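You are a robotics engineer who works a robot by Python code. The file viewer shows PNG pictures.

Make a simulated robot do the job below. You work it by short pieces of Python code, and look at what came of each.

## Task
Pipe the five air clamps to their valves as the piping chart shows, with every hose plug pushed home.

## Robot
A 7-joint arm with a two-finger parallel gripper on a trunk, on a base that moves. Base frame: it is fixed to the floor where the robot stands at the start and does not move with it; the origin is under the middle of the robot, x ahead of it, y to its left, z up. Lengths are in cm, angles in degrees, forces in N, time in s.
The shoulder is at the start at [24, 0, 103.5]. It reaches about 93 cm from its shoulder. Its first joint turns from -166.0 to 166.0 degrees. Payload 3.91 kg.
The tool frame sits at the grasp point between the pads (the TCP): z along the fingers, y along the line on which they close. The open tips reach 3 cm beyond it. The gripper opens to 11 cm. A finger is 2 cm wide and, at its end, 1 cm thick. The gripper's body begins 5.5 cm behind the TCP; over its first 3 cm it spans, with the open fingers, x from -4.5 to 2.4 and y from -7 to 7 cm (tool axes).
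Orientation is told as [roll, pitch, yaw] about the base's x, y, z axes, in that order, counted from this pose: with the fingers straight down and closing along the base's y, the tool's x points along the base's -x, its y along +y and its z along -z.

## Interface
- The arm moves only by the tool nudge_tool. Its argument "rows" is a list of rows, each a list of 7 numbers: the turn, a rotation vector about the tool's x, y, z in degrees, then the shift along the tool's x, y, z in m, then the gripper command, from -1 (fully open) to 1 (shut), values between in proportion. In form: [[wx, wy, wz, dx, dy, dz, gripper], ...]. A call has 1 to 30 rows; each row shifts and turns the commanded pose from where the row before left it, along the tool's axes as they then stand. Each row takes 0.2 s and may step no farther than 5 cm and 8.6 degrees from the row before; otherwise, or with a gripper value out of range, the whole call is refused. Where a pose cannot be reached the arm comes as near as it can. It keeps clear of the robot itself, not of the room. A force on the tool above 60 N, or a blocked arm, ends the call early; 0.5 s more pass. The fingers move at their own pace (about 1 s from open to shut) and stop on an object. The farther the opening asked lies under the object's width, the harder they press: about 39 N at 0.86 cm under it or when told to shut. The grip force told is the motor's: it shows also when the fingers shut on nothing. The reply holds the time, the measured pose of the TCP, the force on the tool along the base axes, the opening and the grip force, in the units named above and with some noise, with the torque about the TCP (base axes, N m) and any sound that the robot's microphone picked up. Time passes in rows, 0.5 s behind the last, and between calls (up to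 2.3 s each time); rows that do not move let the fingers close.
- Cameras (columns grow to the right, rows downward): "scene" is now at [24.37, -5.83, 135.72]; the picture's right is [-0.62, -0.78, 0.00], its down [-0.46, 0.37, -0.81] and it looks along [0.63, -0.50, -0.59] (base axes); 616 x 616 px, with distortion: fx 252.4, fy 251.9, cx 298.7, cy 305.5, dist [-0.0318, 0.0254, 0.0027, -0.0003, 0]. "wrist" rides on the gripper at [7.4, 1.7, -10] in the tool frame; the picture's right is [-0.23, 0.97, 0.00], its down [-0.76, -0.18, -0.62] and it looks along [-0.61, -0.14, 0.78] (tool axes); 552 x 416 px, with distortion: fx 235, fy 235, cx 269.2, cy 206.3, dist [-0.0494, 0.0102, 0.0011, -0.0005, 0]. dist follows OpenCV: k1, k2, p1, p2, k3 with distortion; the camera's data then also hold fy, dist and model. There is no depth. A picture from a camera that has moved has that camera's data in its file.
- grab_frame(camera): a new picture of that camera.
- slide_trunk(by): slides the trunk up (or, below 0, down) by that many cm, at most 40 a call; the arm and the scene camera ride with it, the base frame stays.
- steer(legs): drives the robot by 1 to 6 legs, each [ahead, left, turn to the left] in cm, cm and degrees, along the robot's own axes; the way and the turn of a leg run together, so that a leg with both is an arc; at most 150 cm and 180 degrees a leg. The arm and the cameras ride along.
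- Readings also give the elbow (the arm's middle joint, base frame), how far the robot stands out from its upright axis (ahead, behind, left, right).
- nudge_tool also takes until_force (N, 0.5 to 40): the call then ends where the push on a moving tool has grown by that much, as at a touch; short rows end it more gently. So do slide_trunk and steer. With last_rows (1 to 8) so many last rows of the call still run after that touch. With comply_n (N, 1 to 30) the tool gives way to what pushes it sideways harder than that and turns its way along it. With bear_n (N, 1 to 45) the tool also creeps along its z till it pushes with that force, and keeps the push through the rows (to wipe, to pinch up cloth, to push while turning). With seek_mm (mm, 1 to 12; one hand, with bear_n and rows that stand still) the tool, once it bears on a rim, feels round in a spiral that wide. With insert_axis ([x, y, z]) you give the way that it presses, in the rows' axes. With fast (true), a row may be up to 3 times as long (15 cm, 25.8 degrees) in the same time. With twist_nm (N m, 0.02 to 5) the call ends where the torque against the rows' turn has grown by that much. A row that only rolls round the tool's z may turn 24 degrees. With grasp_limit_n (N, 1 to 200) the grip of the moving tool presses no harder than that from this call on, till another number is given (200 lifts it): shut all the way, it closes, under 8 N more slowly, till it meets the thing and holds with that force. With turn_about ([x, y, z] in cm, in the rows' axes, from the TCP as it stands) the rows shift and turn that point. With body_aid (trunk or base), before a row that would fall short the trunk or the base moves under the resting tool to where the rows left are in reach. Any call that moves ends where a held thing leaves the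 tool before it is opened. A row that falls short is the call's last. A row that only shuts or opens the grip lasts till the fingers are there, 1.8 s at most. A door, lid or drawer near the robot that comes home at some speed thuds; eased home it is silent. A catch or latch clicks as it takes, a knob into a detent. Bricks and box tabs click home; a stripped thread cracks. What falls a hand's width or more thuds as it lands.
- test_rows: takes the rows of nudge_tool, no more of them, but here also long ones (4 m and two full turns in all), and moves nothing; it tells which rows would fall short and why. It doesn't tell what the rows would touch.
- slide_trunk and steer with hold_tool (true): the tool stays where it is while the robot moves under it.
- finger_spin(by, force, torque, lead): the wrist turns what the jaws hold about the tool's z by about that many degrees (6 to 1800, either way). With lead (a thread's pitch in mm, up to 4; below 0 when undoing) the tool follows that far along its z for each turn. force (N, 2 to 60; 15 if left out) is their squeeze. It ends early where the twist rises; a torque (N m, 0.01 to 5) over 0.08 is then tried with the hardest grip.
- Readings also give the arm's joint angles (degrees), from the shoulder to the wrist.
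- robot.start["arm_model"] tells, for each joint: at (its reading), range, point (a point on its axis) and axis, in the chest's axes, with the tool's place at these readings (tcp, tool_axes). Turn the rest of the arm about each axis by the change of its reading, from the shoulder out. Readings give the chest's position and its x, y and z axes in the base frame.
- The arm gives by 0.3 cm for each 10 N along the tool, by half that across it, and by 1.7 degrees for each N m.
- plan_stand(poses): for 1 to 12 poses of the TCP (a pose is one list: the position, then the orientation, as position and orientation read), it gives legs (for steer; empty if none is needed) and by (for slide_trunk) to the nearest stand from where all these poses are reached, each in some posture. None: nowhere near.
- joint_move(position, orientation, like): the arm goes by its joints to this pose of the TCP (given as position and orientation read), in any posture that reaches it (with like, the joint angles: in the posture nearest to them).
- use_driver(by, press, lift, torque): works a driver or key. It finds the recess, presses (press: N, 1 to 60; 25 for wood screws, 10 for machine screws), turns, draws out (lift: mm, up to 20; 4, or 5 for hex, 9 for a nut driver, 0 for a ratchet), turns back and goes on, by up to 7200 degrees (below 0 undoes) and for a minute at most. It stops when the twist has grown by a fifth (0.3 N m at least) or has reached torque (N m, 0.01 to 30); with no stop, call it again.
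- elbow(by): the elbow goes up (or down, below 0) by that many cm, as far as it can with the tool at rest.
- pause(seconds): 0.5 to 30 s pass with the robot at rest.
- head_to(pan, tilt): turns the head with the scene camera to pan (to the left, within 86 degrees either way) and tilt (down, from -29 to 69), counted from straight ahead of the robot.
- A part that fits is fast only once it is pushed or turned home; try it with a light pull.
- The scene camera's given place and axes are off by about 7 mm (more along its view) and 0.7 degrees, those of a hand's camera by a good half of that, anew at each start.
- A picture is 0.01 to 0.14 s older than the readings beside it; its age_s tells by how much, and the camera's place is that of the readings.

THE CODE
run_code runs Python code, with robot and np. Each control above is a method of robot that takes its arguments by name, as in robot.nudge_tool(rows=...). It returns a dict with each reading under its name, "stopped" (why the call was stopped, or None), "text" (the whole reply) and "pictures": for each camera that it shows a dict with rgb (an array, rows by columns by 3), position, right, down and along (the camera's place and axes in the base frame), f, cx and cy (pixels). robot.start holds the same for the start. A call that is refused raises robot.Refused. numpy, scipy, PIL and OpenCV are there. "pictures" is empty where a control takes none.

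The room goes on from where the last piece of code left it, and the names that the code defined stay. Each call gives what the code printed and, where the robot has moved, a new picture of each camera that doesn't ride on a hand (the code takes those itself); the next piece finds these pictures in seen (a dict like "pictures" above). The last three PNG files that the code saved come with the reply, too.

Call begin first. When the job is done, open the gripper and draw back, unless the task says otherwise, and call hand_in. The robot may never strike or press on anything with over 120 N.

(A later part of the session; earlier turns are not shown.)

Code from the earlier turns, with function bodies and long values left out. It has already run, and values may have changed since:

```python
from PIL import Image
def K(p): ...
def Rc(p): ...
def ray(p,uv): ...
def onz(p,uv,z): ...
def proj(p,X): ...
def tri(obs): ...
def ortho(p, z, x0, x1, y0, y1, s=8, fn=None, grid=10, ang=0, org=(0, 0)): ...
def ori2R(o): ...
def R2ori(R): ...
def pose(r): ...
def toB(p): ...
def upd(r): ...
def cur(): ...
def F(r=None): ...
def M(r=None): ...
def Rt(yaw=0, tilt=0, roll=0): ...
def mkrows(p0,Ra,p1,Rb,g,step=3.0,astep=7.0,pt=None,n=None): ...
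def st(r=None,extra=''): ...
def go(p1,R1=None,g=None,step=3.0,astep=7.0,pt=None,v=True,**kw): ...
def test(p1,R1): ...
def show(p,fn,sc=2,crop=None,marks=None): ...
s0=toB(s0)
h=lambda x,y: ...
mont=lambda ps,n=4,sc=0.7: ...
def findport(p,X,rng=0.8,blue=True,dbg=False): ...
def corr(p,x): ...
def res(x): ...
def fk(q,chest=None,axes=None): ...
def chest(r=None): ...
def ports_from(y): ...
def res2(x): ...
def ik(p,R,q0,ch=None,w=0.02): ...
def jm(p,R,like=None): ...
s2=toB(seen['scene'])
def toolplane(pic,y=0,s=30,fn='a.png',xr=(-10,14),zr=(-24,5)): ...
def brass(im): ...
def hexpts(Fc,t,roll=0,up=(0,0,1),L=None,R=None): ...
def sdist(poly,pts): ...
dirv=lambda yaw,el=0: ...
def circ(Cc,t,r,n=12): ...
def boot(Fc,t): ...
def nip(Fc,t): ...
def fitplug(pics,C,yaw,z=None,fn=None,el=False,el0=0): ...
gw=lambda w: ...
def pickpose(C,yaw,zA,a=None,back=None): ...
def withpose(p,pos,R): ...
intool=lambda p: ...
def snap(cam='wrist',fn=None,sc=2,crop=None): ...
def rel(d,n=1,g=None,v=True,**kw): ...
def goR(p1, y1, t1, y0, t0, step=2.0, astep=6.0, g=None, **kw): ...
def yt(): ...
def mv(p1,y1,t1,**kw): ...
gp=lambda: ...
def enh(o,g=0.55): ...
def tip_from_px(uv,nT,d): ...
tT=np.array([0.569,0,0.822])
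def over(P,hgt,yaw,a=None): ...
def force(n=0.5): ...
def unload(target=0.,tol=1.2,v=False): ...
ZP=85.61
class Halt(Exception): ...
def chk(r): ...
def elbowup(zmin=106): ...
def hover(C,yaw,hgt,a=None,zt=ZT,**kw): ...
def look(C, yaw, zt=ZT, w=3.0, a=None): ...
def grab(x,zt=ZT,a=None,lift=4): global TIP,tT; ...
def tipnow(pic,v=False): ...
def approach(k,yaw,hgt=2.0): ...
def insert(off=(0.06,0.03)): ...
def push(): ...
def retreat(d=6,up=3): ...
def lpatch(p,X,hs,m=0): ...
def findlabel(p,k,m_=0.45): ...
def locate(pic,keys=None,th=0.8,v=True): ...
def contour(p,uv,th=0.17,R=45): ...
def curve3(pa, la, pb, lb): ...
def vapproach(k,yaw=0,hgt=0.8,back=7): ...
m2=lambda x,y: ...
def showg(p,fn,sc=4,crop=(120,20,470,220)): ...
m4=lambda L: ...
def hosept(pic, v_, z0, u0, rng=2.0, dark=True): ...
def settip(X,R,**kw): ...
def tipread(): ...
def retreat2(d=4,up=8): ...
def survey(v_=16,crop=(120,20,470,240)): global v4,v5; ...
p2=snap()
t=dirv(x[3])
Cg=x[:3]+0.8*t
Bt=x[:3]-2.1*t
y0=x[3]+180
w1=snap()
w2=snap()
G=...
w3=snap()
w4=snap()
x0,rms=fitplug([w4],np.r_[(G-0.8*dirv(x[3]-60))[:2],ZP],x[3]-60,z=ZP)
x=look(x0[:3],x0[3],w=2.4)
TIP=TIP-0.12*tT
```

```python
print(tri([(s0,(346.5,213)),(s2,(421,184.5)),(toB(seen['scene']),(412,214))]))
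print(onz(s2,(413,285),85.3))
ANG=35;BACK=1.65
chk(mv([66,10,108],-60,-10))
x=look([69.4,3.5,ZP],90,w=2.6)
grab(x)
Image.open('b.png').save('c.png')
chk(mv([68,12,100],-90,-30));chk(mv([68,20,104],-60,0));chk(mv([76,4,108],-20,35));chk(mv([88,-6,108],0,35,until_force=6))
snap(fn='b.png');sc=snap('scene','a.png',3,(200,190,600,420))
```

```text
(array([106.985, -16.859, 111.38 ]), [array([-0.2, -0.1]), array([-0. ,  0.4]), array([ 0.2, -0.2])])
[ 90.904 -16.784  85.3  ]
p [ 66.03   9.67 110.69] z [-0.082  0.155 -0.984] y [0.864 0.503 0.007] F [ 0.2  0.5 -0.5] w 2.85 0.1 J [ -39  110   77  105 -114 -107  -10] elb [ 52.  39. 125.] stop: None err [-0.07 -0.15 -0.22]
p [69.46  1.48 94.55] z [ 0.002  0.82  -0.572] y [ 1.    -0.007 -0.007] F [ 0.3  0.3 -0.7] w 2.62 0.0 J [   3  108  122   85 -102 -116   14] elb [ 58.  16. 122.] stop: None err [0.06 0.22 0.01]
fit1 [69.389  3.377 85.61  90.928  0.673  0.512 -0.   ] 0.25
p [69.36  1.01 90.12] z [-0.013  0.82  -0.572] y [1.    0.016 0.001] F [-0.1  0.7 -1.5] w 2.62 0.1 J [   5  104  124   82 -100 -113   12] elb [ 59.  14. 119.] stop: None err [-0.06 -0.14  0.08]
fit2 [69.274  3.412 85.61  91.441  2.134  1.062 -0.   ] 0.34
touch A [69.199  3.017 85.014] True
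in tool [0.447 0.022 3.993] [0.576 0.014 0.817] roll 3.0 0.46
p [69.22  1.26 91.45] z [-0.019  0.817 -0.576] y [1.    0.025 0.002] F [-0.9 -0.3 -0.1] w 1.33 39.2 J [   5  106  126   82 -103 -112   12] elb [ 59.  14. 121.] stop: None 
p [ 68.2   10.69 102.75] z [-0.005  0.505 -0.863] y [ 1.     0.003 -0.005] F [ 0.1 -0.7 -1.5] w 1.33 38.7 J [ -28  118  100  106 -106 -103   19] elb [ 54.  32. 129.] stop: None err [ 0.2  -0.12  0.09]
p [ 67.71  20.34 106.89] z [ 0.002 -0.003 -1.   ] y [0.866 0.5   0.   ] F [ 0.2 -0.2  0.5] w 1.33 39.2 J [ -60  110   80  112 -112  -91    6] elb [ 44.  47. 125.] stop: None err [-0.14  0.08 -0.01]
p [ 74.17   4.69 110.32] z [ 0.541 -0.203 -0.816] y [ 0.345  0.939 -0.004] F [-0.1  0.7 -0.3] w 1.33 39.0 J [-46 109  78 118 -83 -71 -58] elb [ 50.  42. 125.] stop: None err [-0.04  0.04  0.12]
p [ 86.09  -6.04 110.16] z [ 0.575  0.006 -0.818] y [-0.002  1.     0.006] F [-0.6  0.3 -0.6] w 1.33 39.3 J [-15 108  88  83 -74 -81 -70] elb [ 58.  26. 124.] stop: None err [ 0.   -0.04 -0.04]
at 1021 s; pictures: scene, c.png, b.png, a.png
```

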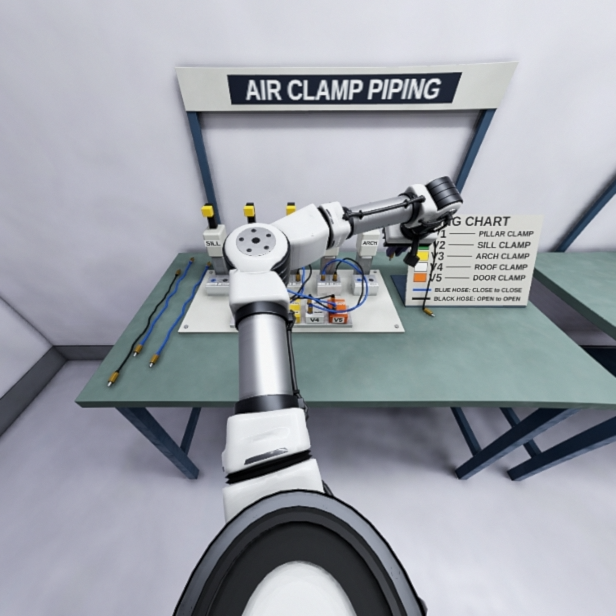

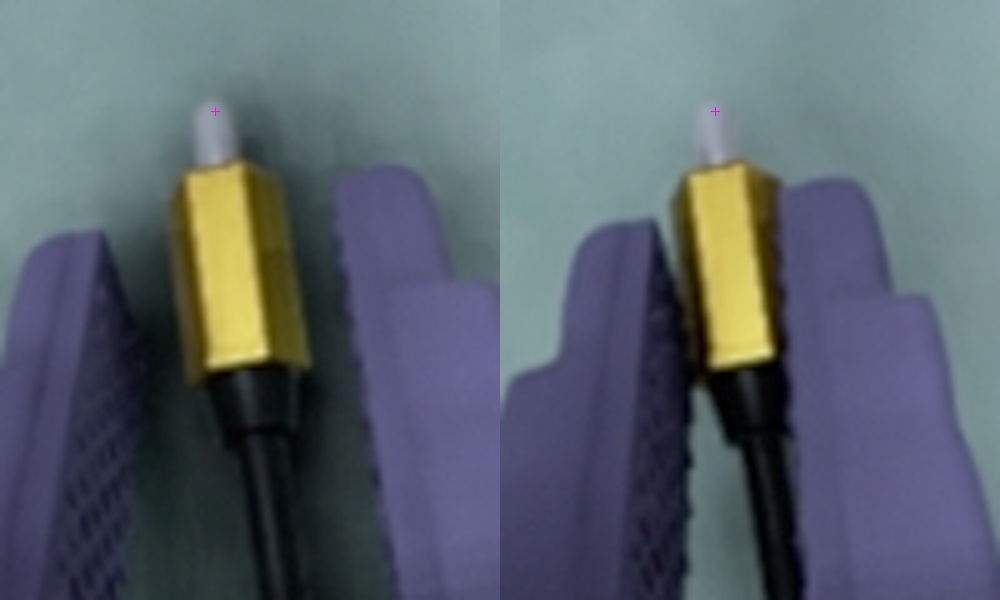

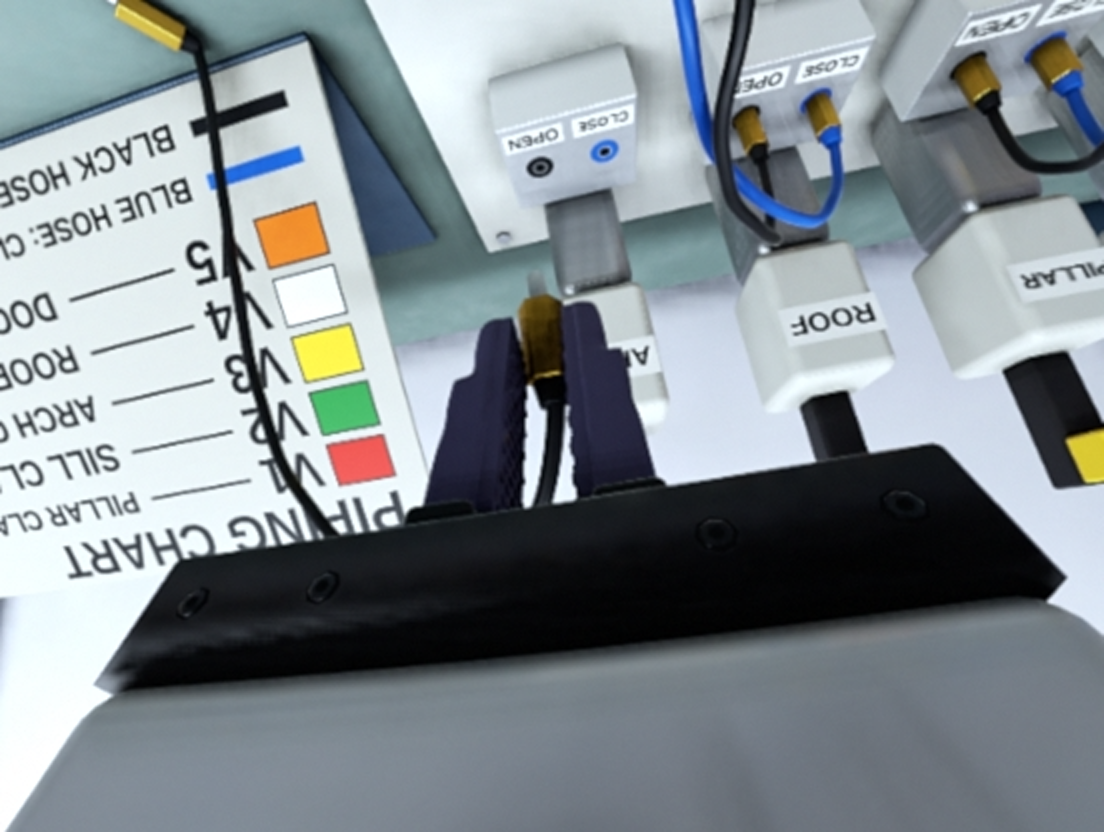

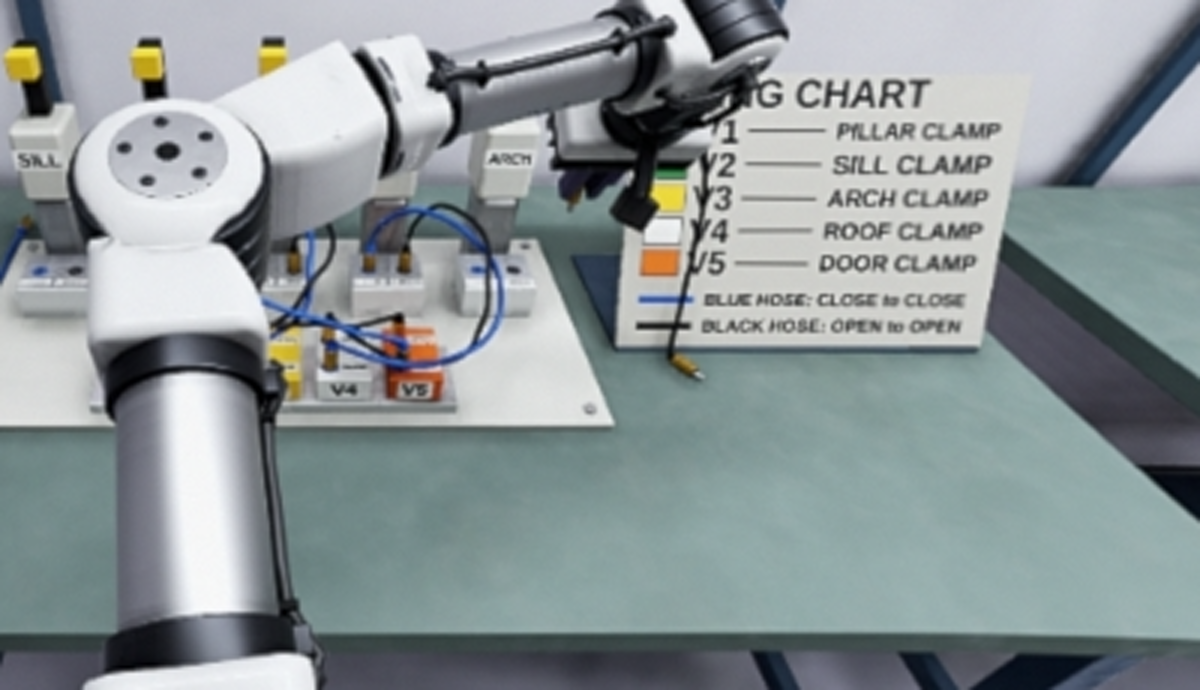

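```python
import inspect
st()
a=snap('scene');show(a,'a.png',2)
b=snap();show(b,'b.png',2)
o=ortho(a,85.5,55,125,-45,75,8,'c.png')
print(TIP,tT,ANG,BACK)
```

```text
p [ 86.09  -6.04 110.16] z [ 0.575  0.006 -0.818] y [-0.002  1.     0.006] F [-0.6  0.3 -0.6] w 1.33 39.3 J [-15 108  88  83 -74 -81 -70] elb [ 58.  26. 124.] stop: None 
[1.15  0.075 4.99 ] [0.576 0.    0.817] 35 1.65
at 1021 s; pictures: a.png, b.png, c.png
```

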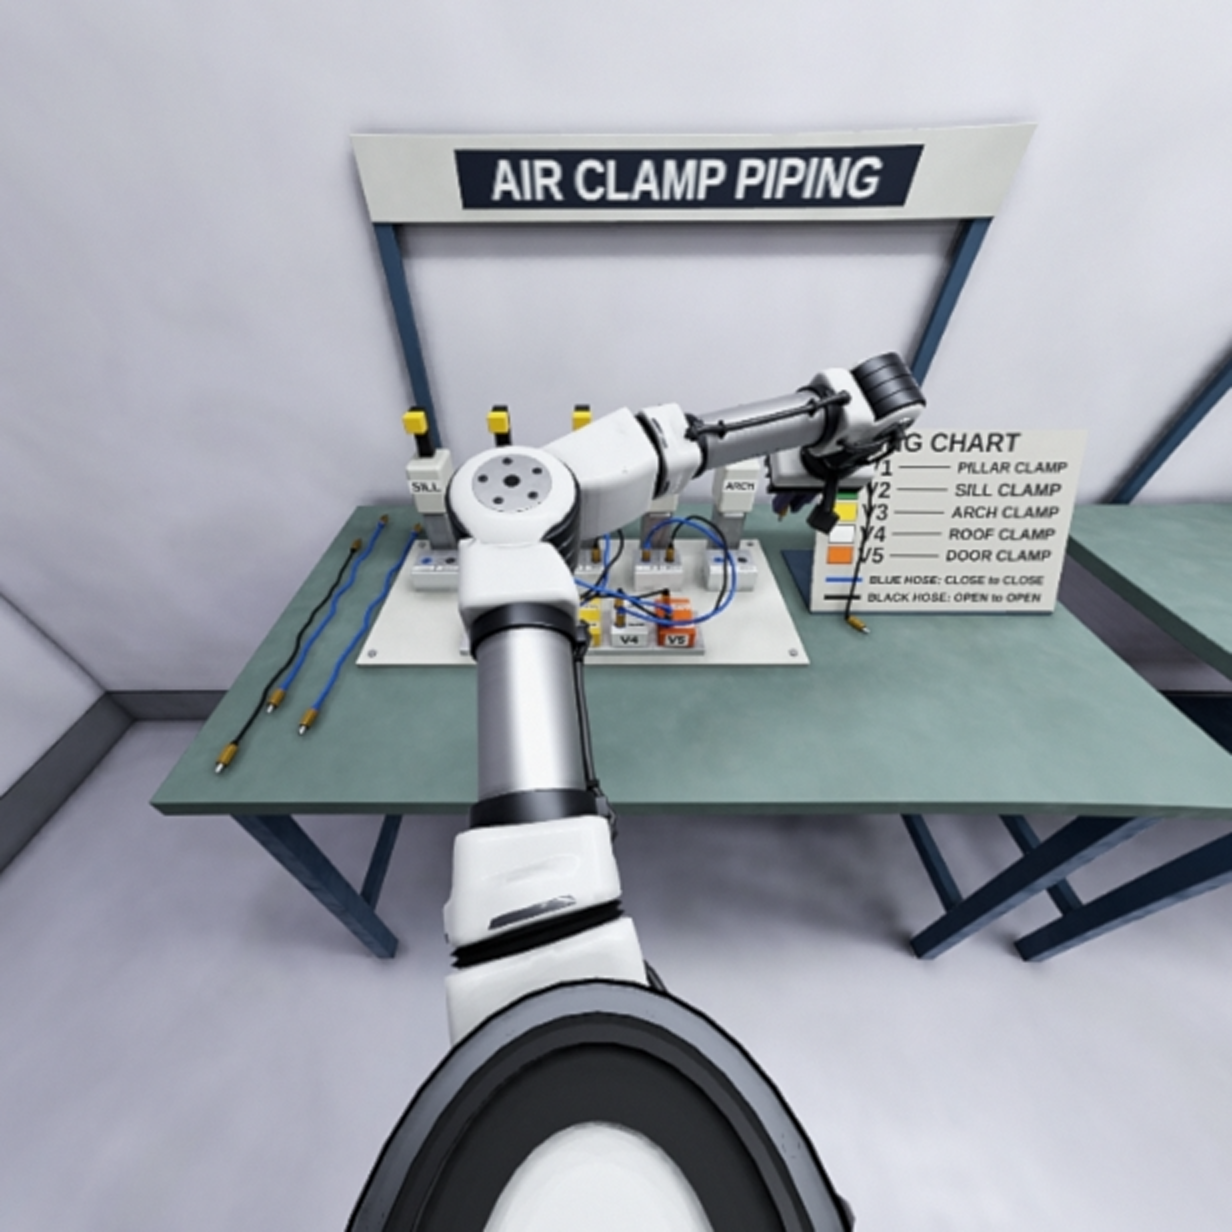

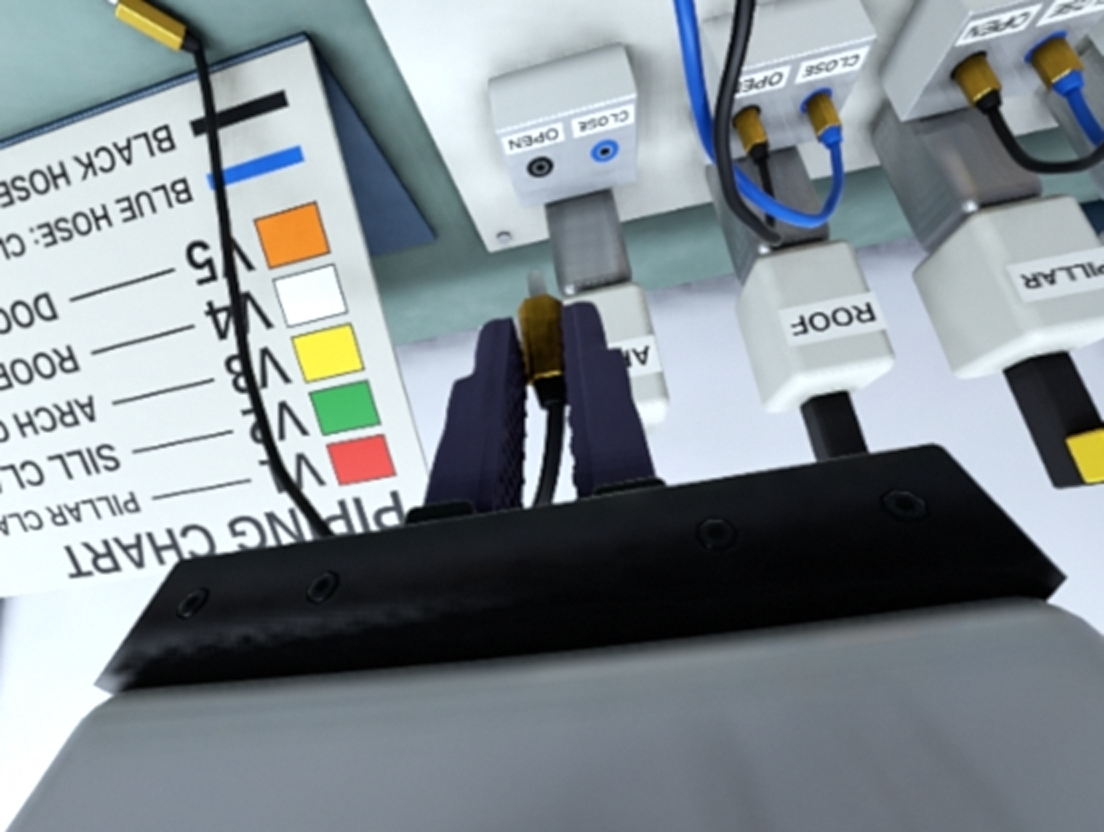

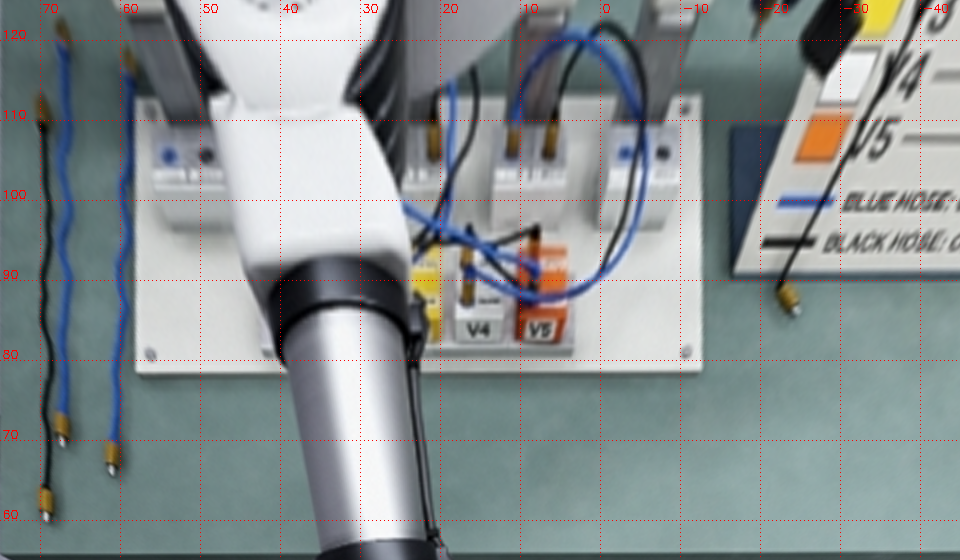

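```python
chk(mv([68,-6,109],0,35,step=1.5,until_force=6))
a=snap('scene');show(a,'a.png',3,(280,170,580,430))
b=snap();show(b,'b.png',2)
o=ortho(a,85.5,55,125,-45,75,8,'c.png')
```

```text
p [ 66.25  -5.97 111.14] z [ 0.571  0.001 -0.821] y [-0.004  1.    -0.001] F [ 0.5 -0.5 -0.4] w 1.33 39.3 J [-23 110  77 118 -79 -96 -96] elb [ 56.  30. 126.] stop: None err [ 0.16  0.03 -0.06]
at 1029 s; pictures: scene, a.png, b.png, c.png
```

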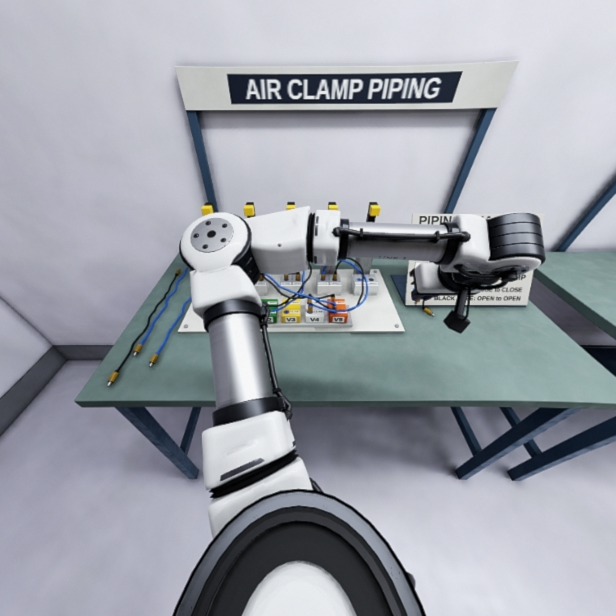

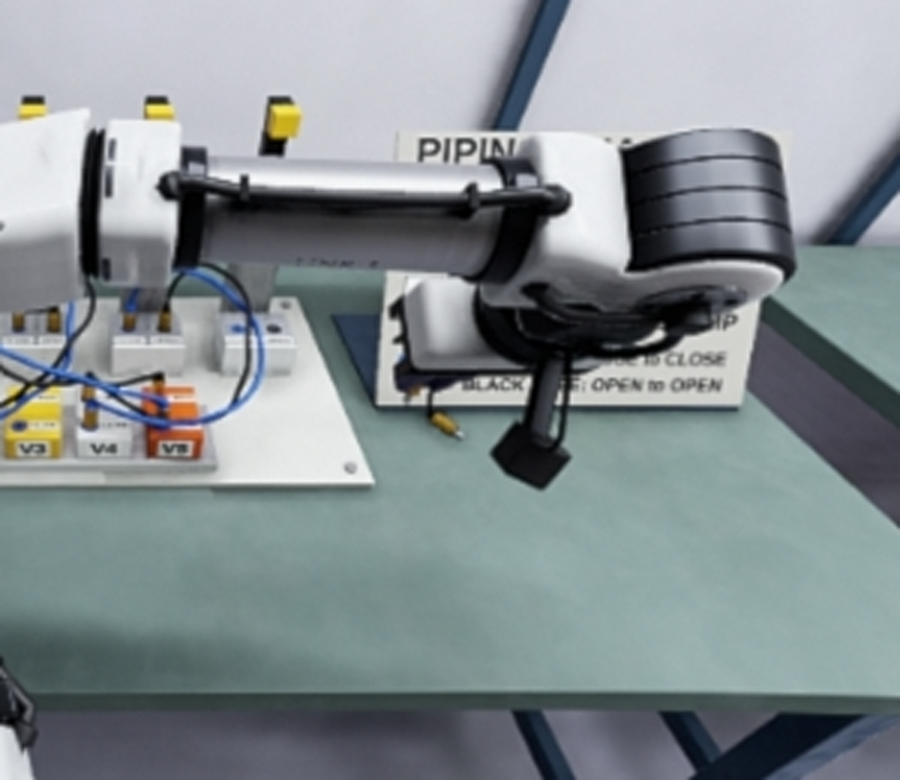

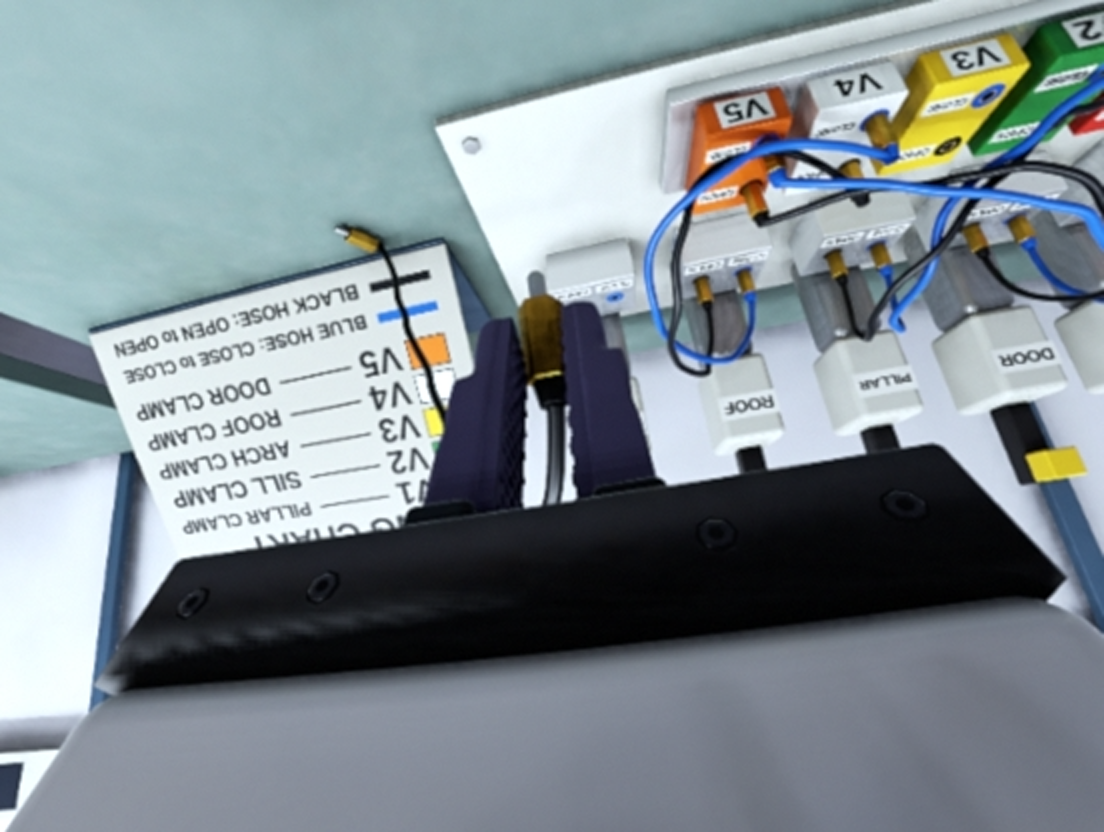

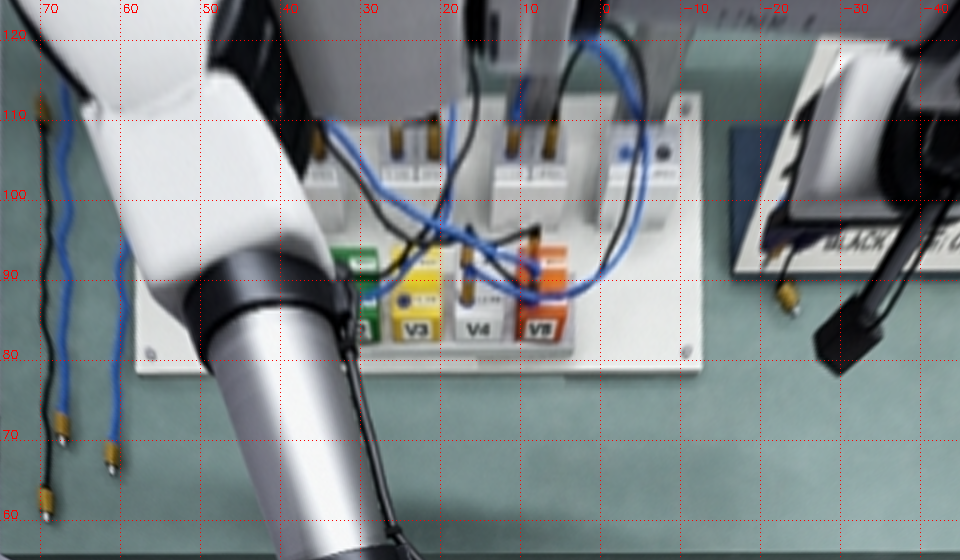

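```python
chk(mv([63,3,113],0,15,step=1.2,until_force=6))
a=snap('scene');show(a,'a.png',3,(280,170,580,430))
b=snap();show(b,'b.png',2)
o=ortho(b,85.5,55,125,-45,25,8,'c.png')
```

```text
p [ 61.8    2.99 115.73] z [ 0.262 -0.002 -0.965] y [0.007 1.    0.   ] F [-0.6 -0.5 -0.3] w 1.33 39.0 J [ -35  107   62  118 -103 -105  -86] elb [ 53.  37. 124.] stop: None err [-0.16 -0.01  0.01]
at 1034 s; pictures: scene, a.png, b.png, c.png
```

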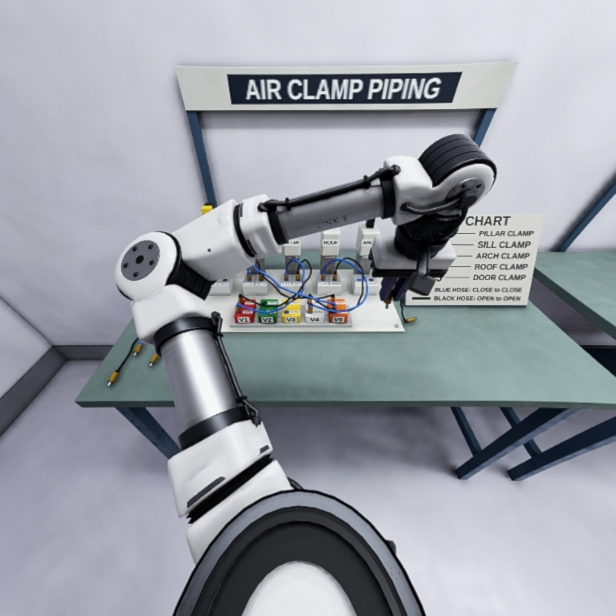

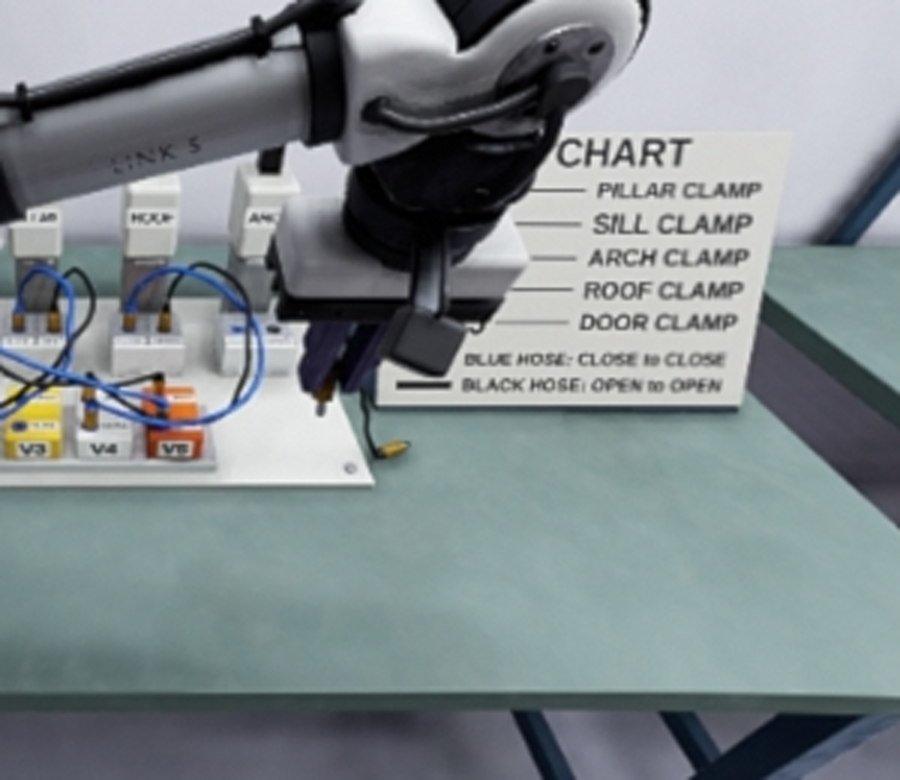

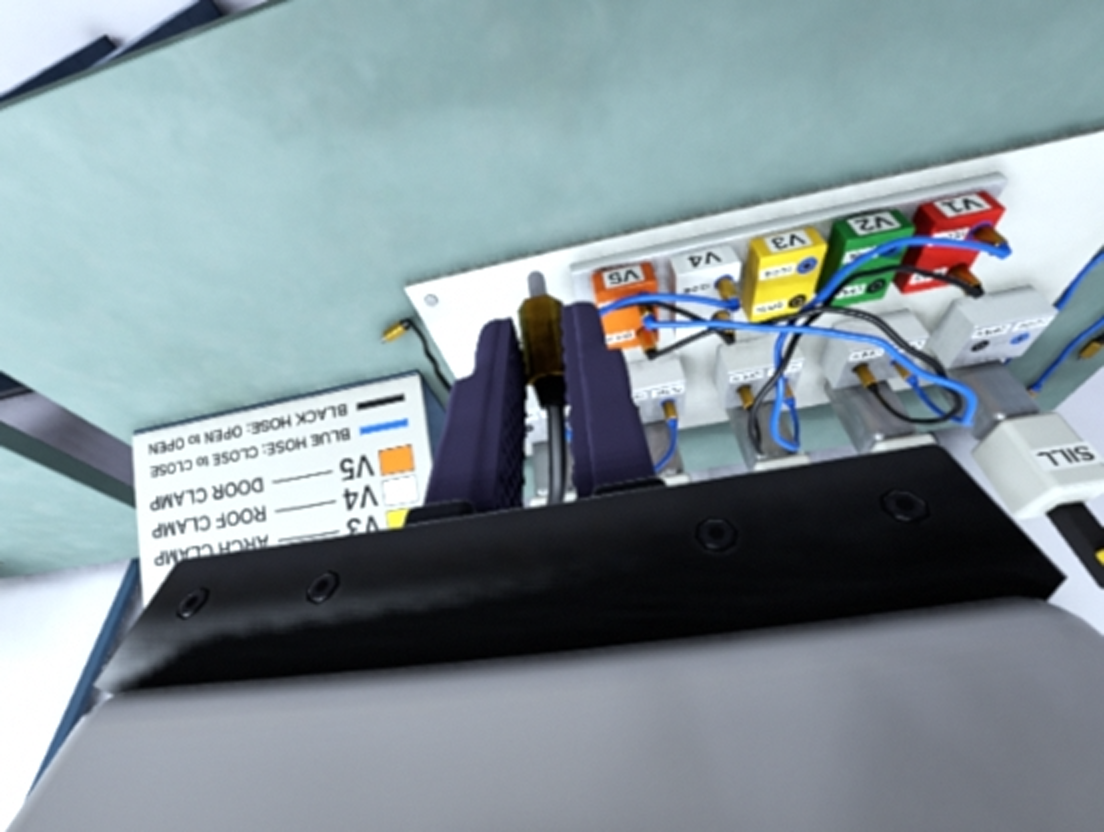

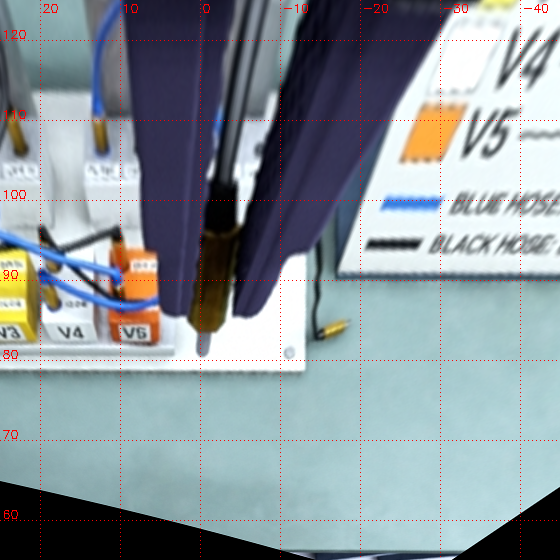

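```python
chk(mv([53,-10,114],0,5,step=1.2,until_force=6))
a=snap('scene');show(a,'a.png',3,(280,170,580,430))
b=snap();show(b,'b.png',2)
o=ortho(a,85.5,55,125,-45,25,8,'c.png')
```

```text
p [ 52.51 -10.08 116.85] z [ 0.084  0.003 -0.996] y [-0.     1.     0.003] F [-0.6  0.2 -1. ] w 1.33 39.1 J [ -13  113   67  109 -115 -104 -103] elb [ 56.  24. 128.] stop: None err [ 0.06 -0.08 -0.01]
at 1041 s; pictures: scene, a.png, b.png, c.png
```

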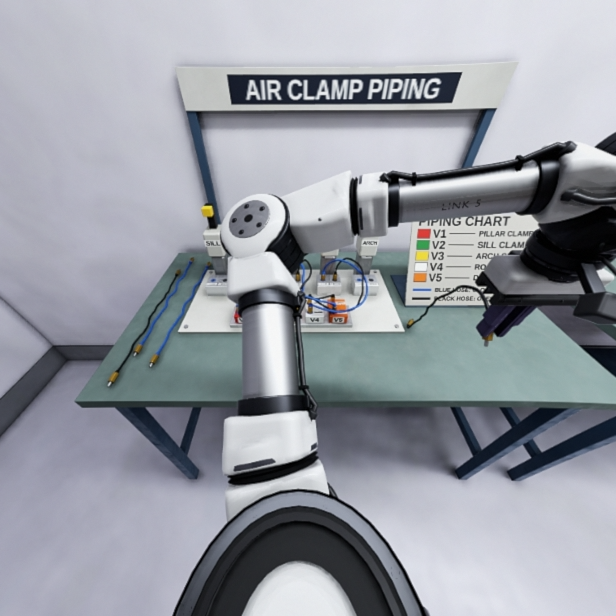

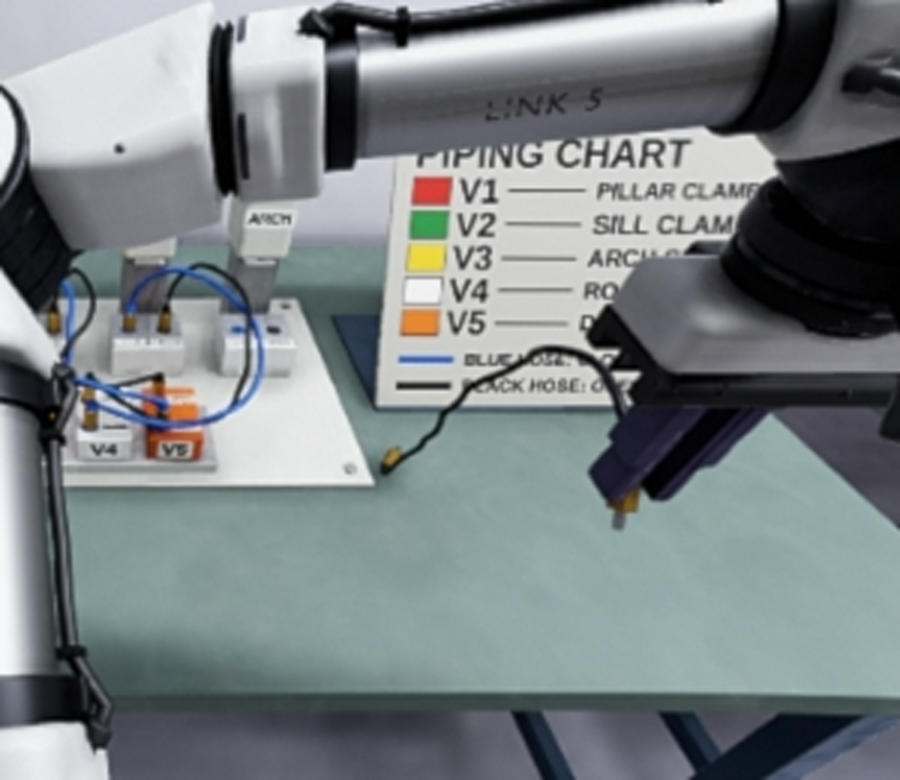

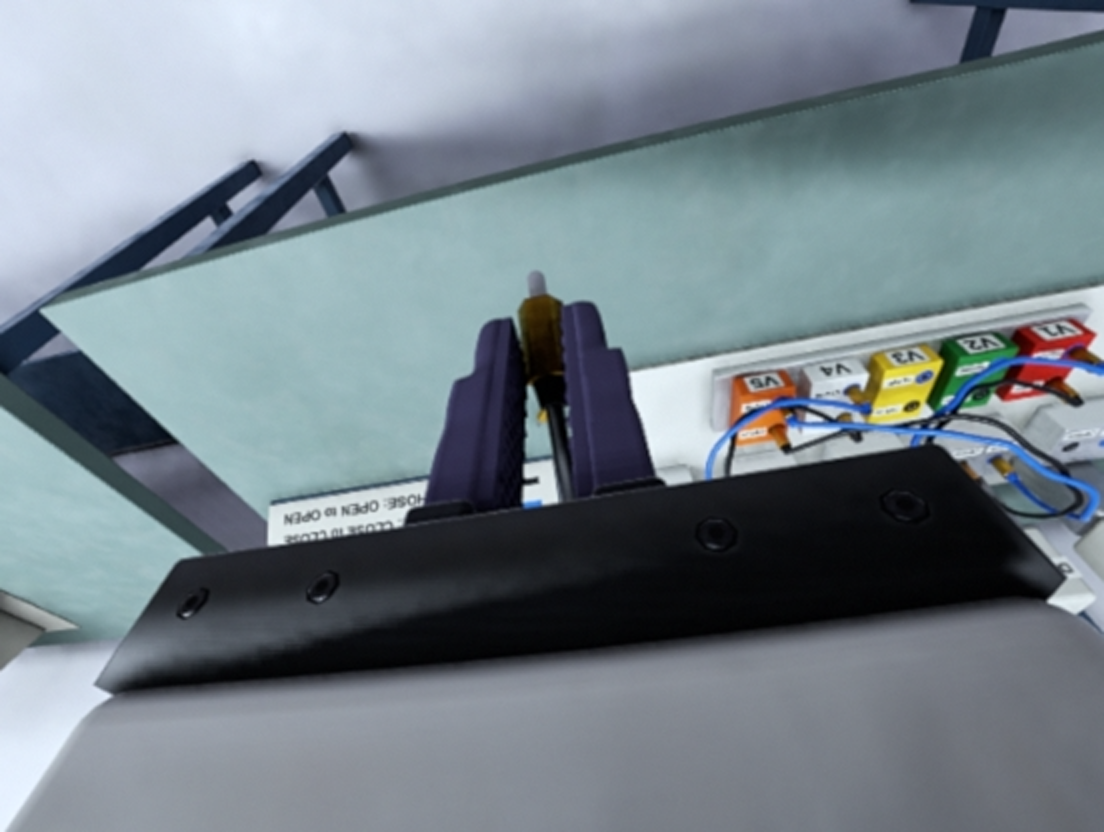

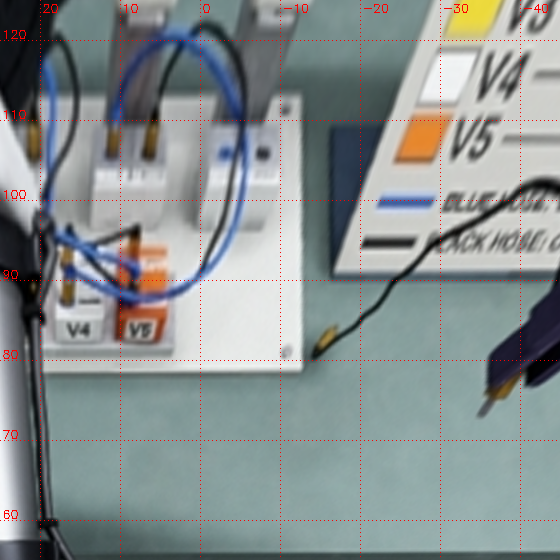

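```python
chk(mv([45,-14,113],0,5,step=1.0,until_force=6))
a0=snap('scene')
chk(mv([58,-2,110],0,15,step=1.5,until_force=6))
chk(mv([74,1,108],0,35,step=1.5,until_force=6))
a1=snap('scene')
chk(mv([88,-4,107],0,35,step=1.5,until_force=6))
a=snap('scene');
Image.fromarray(np.hstack([show(q,None,2,(300,170,560,430)) for q in (a0,a1,a)])).save('a.png')
b=snap();show(b,'b.png',2)
o=ortho(a,85.5,55,125,-45,25,8,'c.png')
```

```text
p [ 44.69 -14.08 115.74] z [ 0.084 -0.007 -0.996] y [-0.003  1.    -0.007] F [-0.2  0.7  0.5] w 1.33 39.1 J [  -3  114   67  113 -117 -102 -117] elb [ 56.  19. 128.] stop: None err [ 0.24 -0.08 -0.12]
p [ 56.82  -1.82 113.  ] z [ 0.261  0.003 -0.965] y [0.001 1.    0.003] F [-0.4  0.2  0.6] w 1.33 38.9 J [ -28  108   65  123 -103 -103  -98] elb [ 55.  33. 125.] stop: None err [-0.14  0.18  0.28]
p [ 72.25   1.1  110.28] z [ 0.576  0.003 -0.817] y [-0.003  1.     0.001] F [ 0.4 -0.  -0.3] w 1.33 38.5 J [-34 105  76 117 -75 -92 -84] elb [ 55.  37. 123.] stop: None err [0.16 0.1  0.08]
p [ 85.81  -4.04 109.08] z [ 0.576  0.003 -0.817] y [-0.003  1.     0.001] F [-0.6  0.2 -0.8] w 1.33 39.1 J [-19 102  84  87 -69 -84 -69] elb [ 58.  28. 121.] stop: None err [-0.28 -0.04 -0.12]
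at 1066 s; pictures: scene, a.png, b.png, c.png
```

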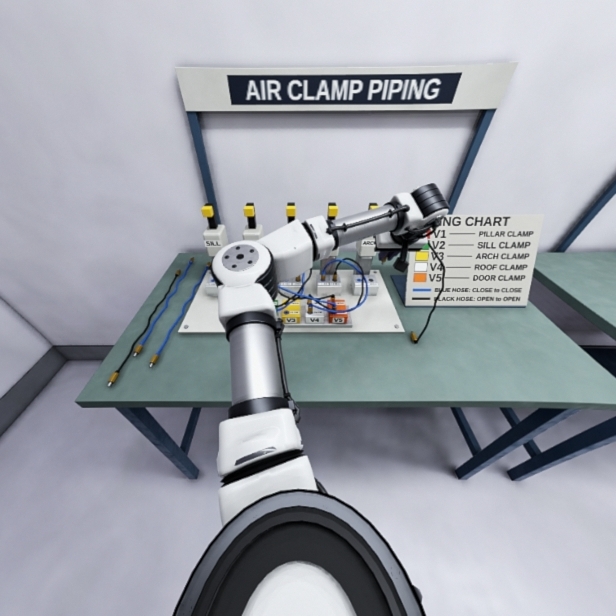

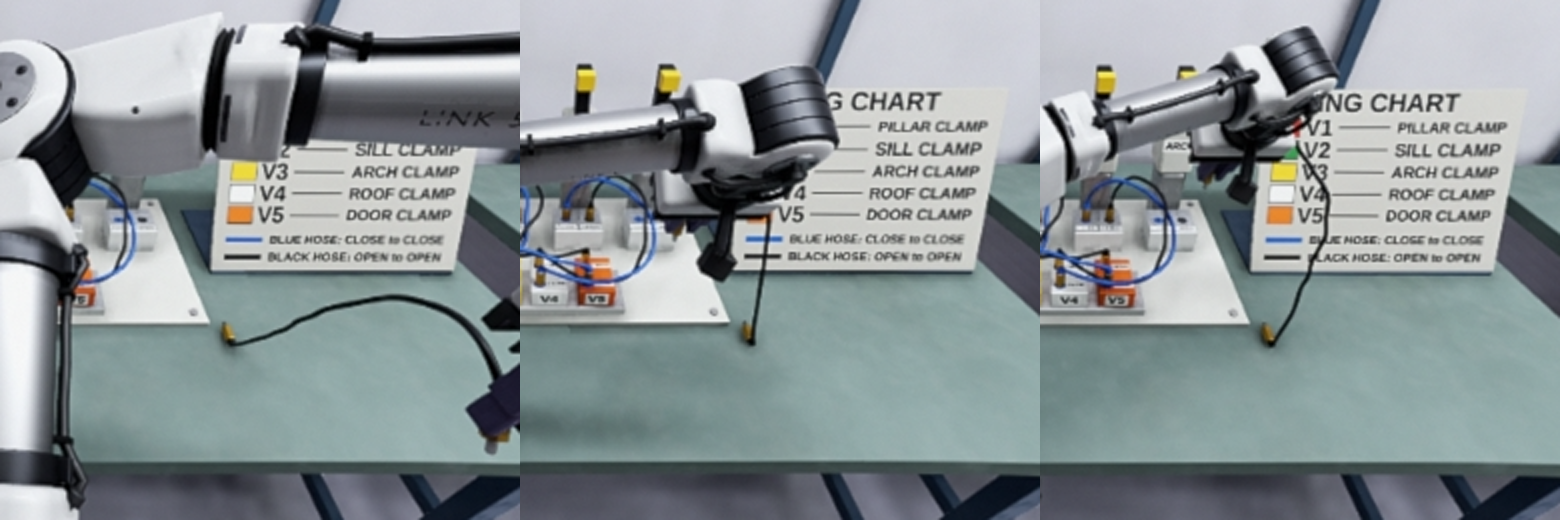

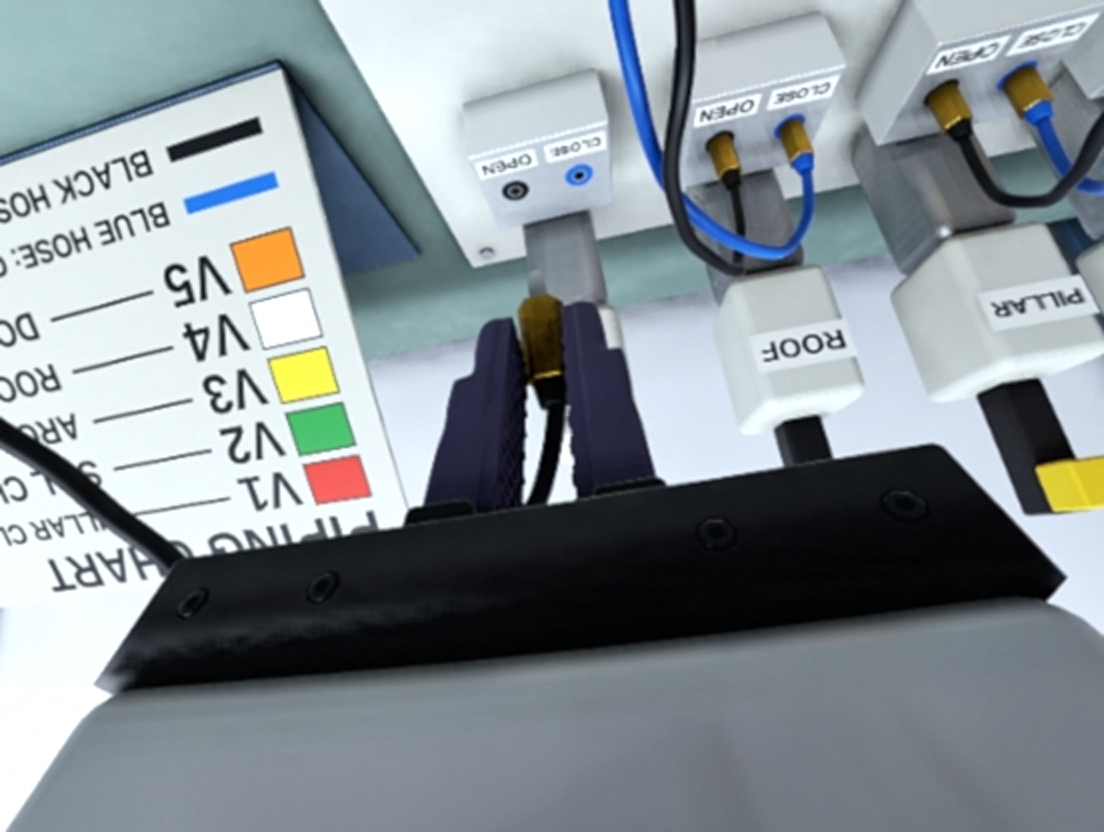

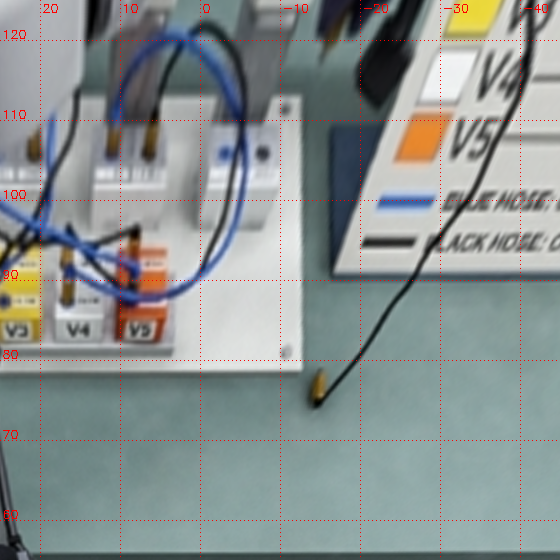

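```python
approach('C5k',0);st()
a=snap('scene');show(a,'c.png',3,(280,170,580,430))
```

```text
p [94.9  -5.7  99.39] z [ 0.576  0.003 -0.817] y [-0.003  1.     0.001] F [ 1.2 -0.4 -0.2] w 1.33 39.1 J [ -8  94  90  64 -64 -73 -60] elb [ 60.  22. 115.] stop: None err [ 0.02  0.07 -0.09]
locate C5b:0.95 C5k:0.89 LC4k:0.95 LC5b:0.97 LC5k:0.97 d [-0.07  0.04  0.02] [-0.04 -0.   -0.01] maxres 0.1
tip [ 0.038 -0.058  1.953]
p [96.99 -5.86 97.42] z [ 0.576 -0.002 -0.817] y [0.006 1.    0.001] F [ 0.4  0.1 -0.6] w 1.33 38.8 J [ -6  93  92  58 -65 -69 -57] elb [ 60.  20. 114.] stop: None
at 1073 s; pictures: scene, b.png, a.png, c.png
```

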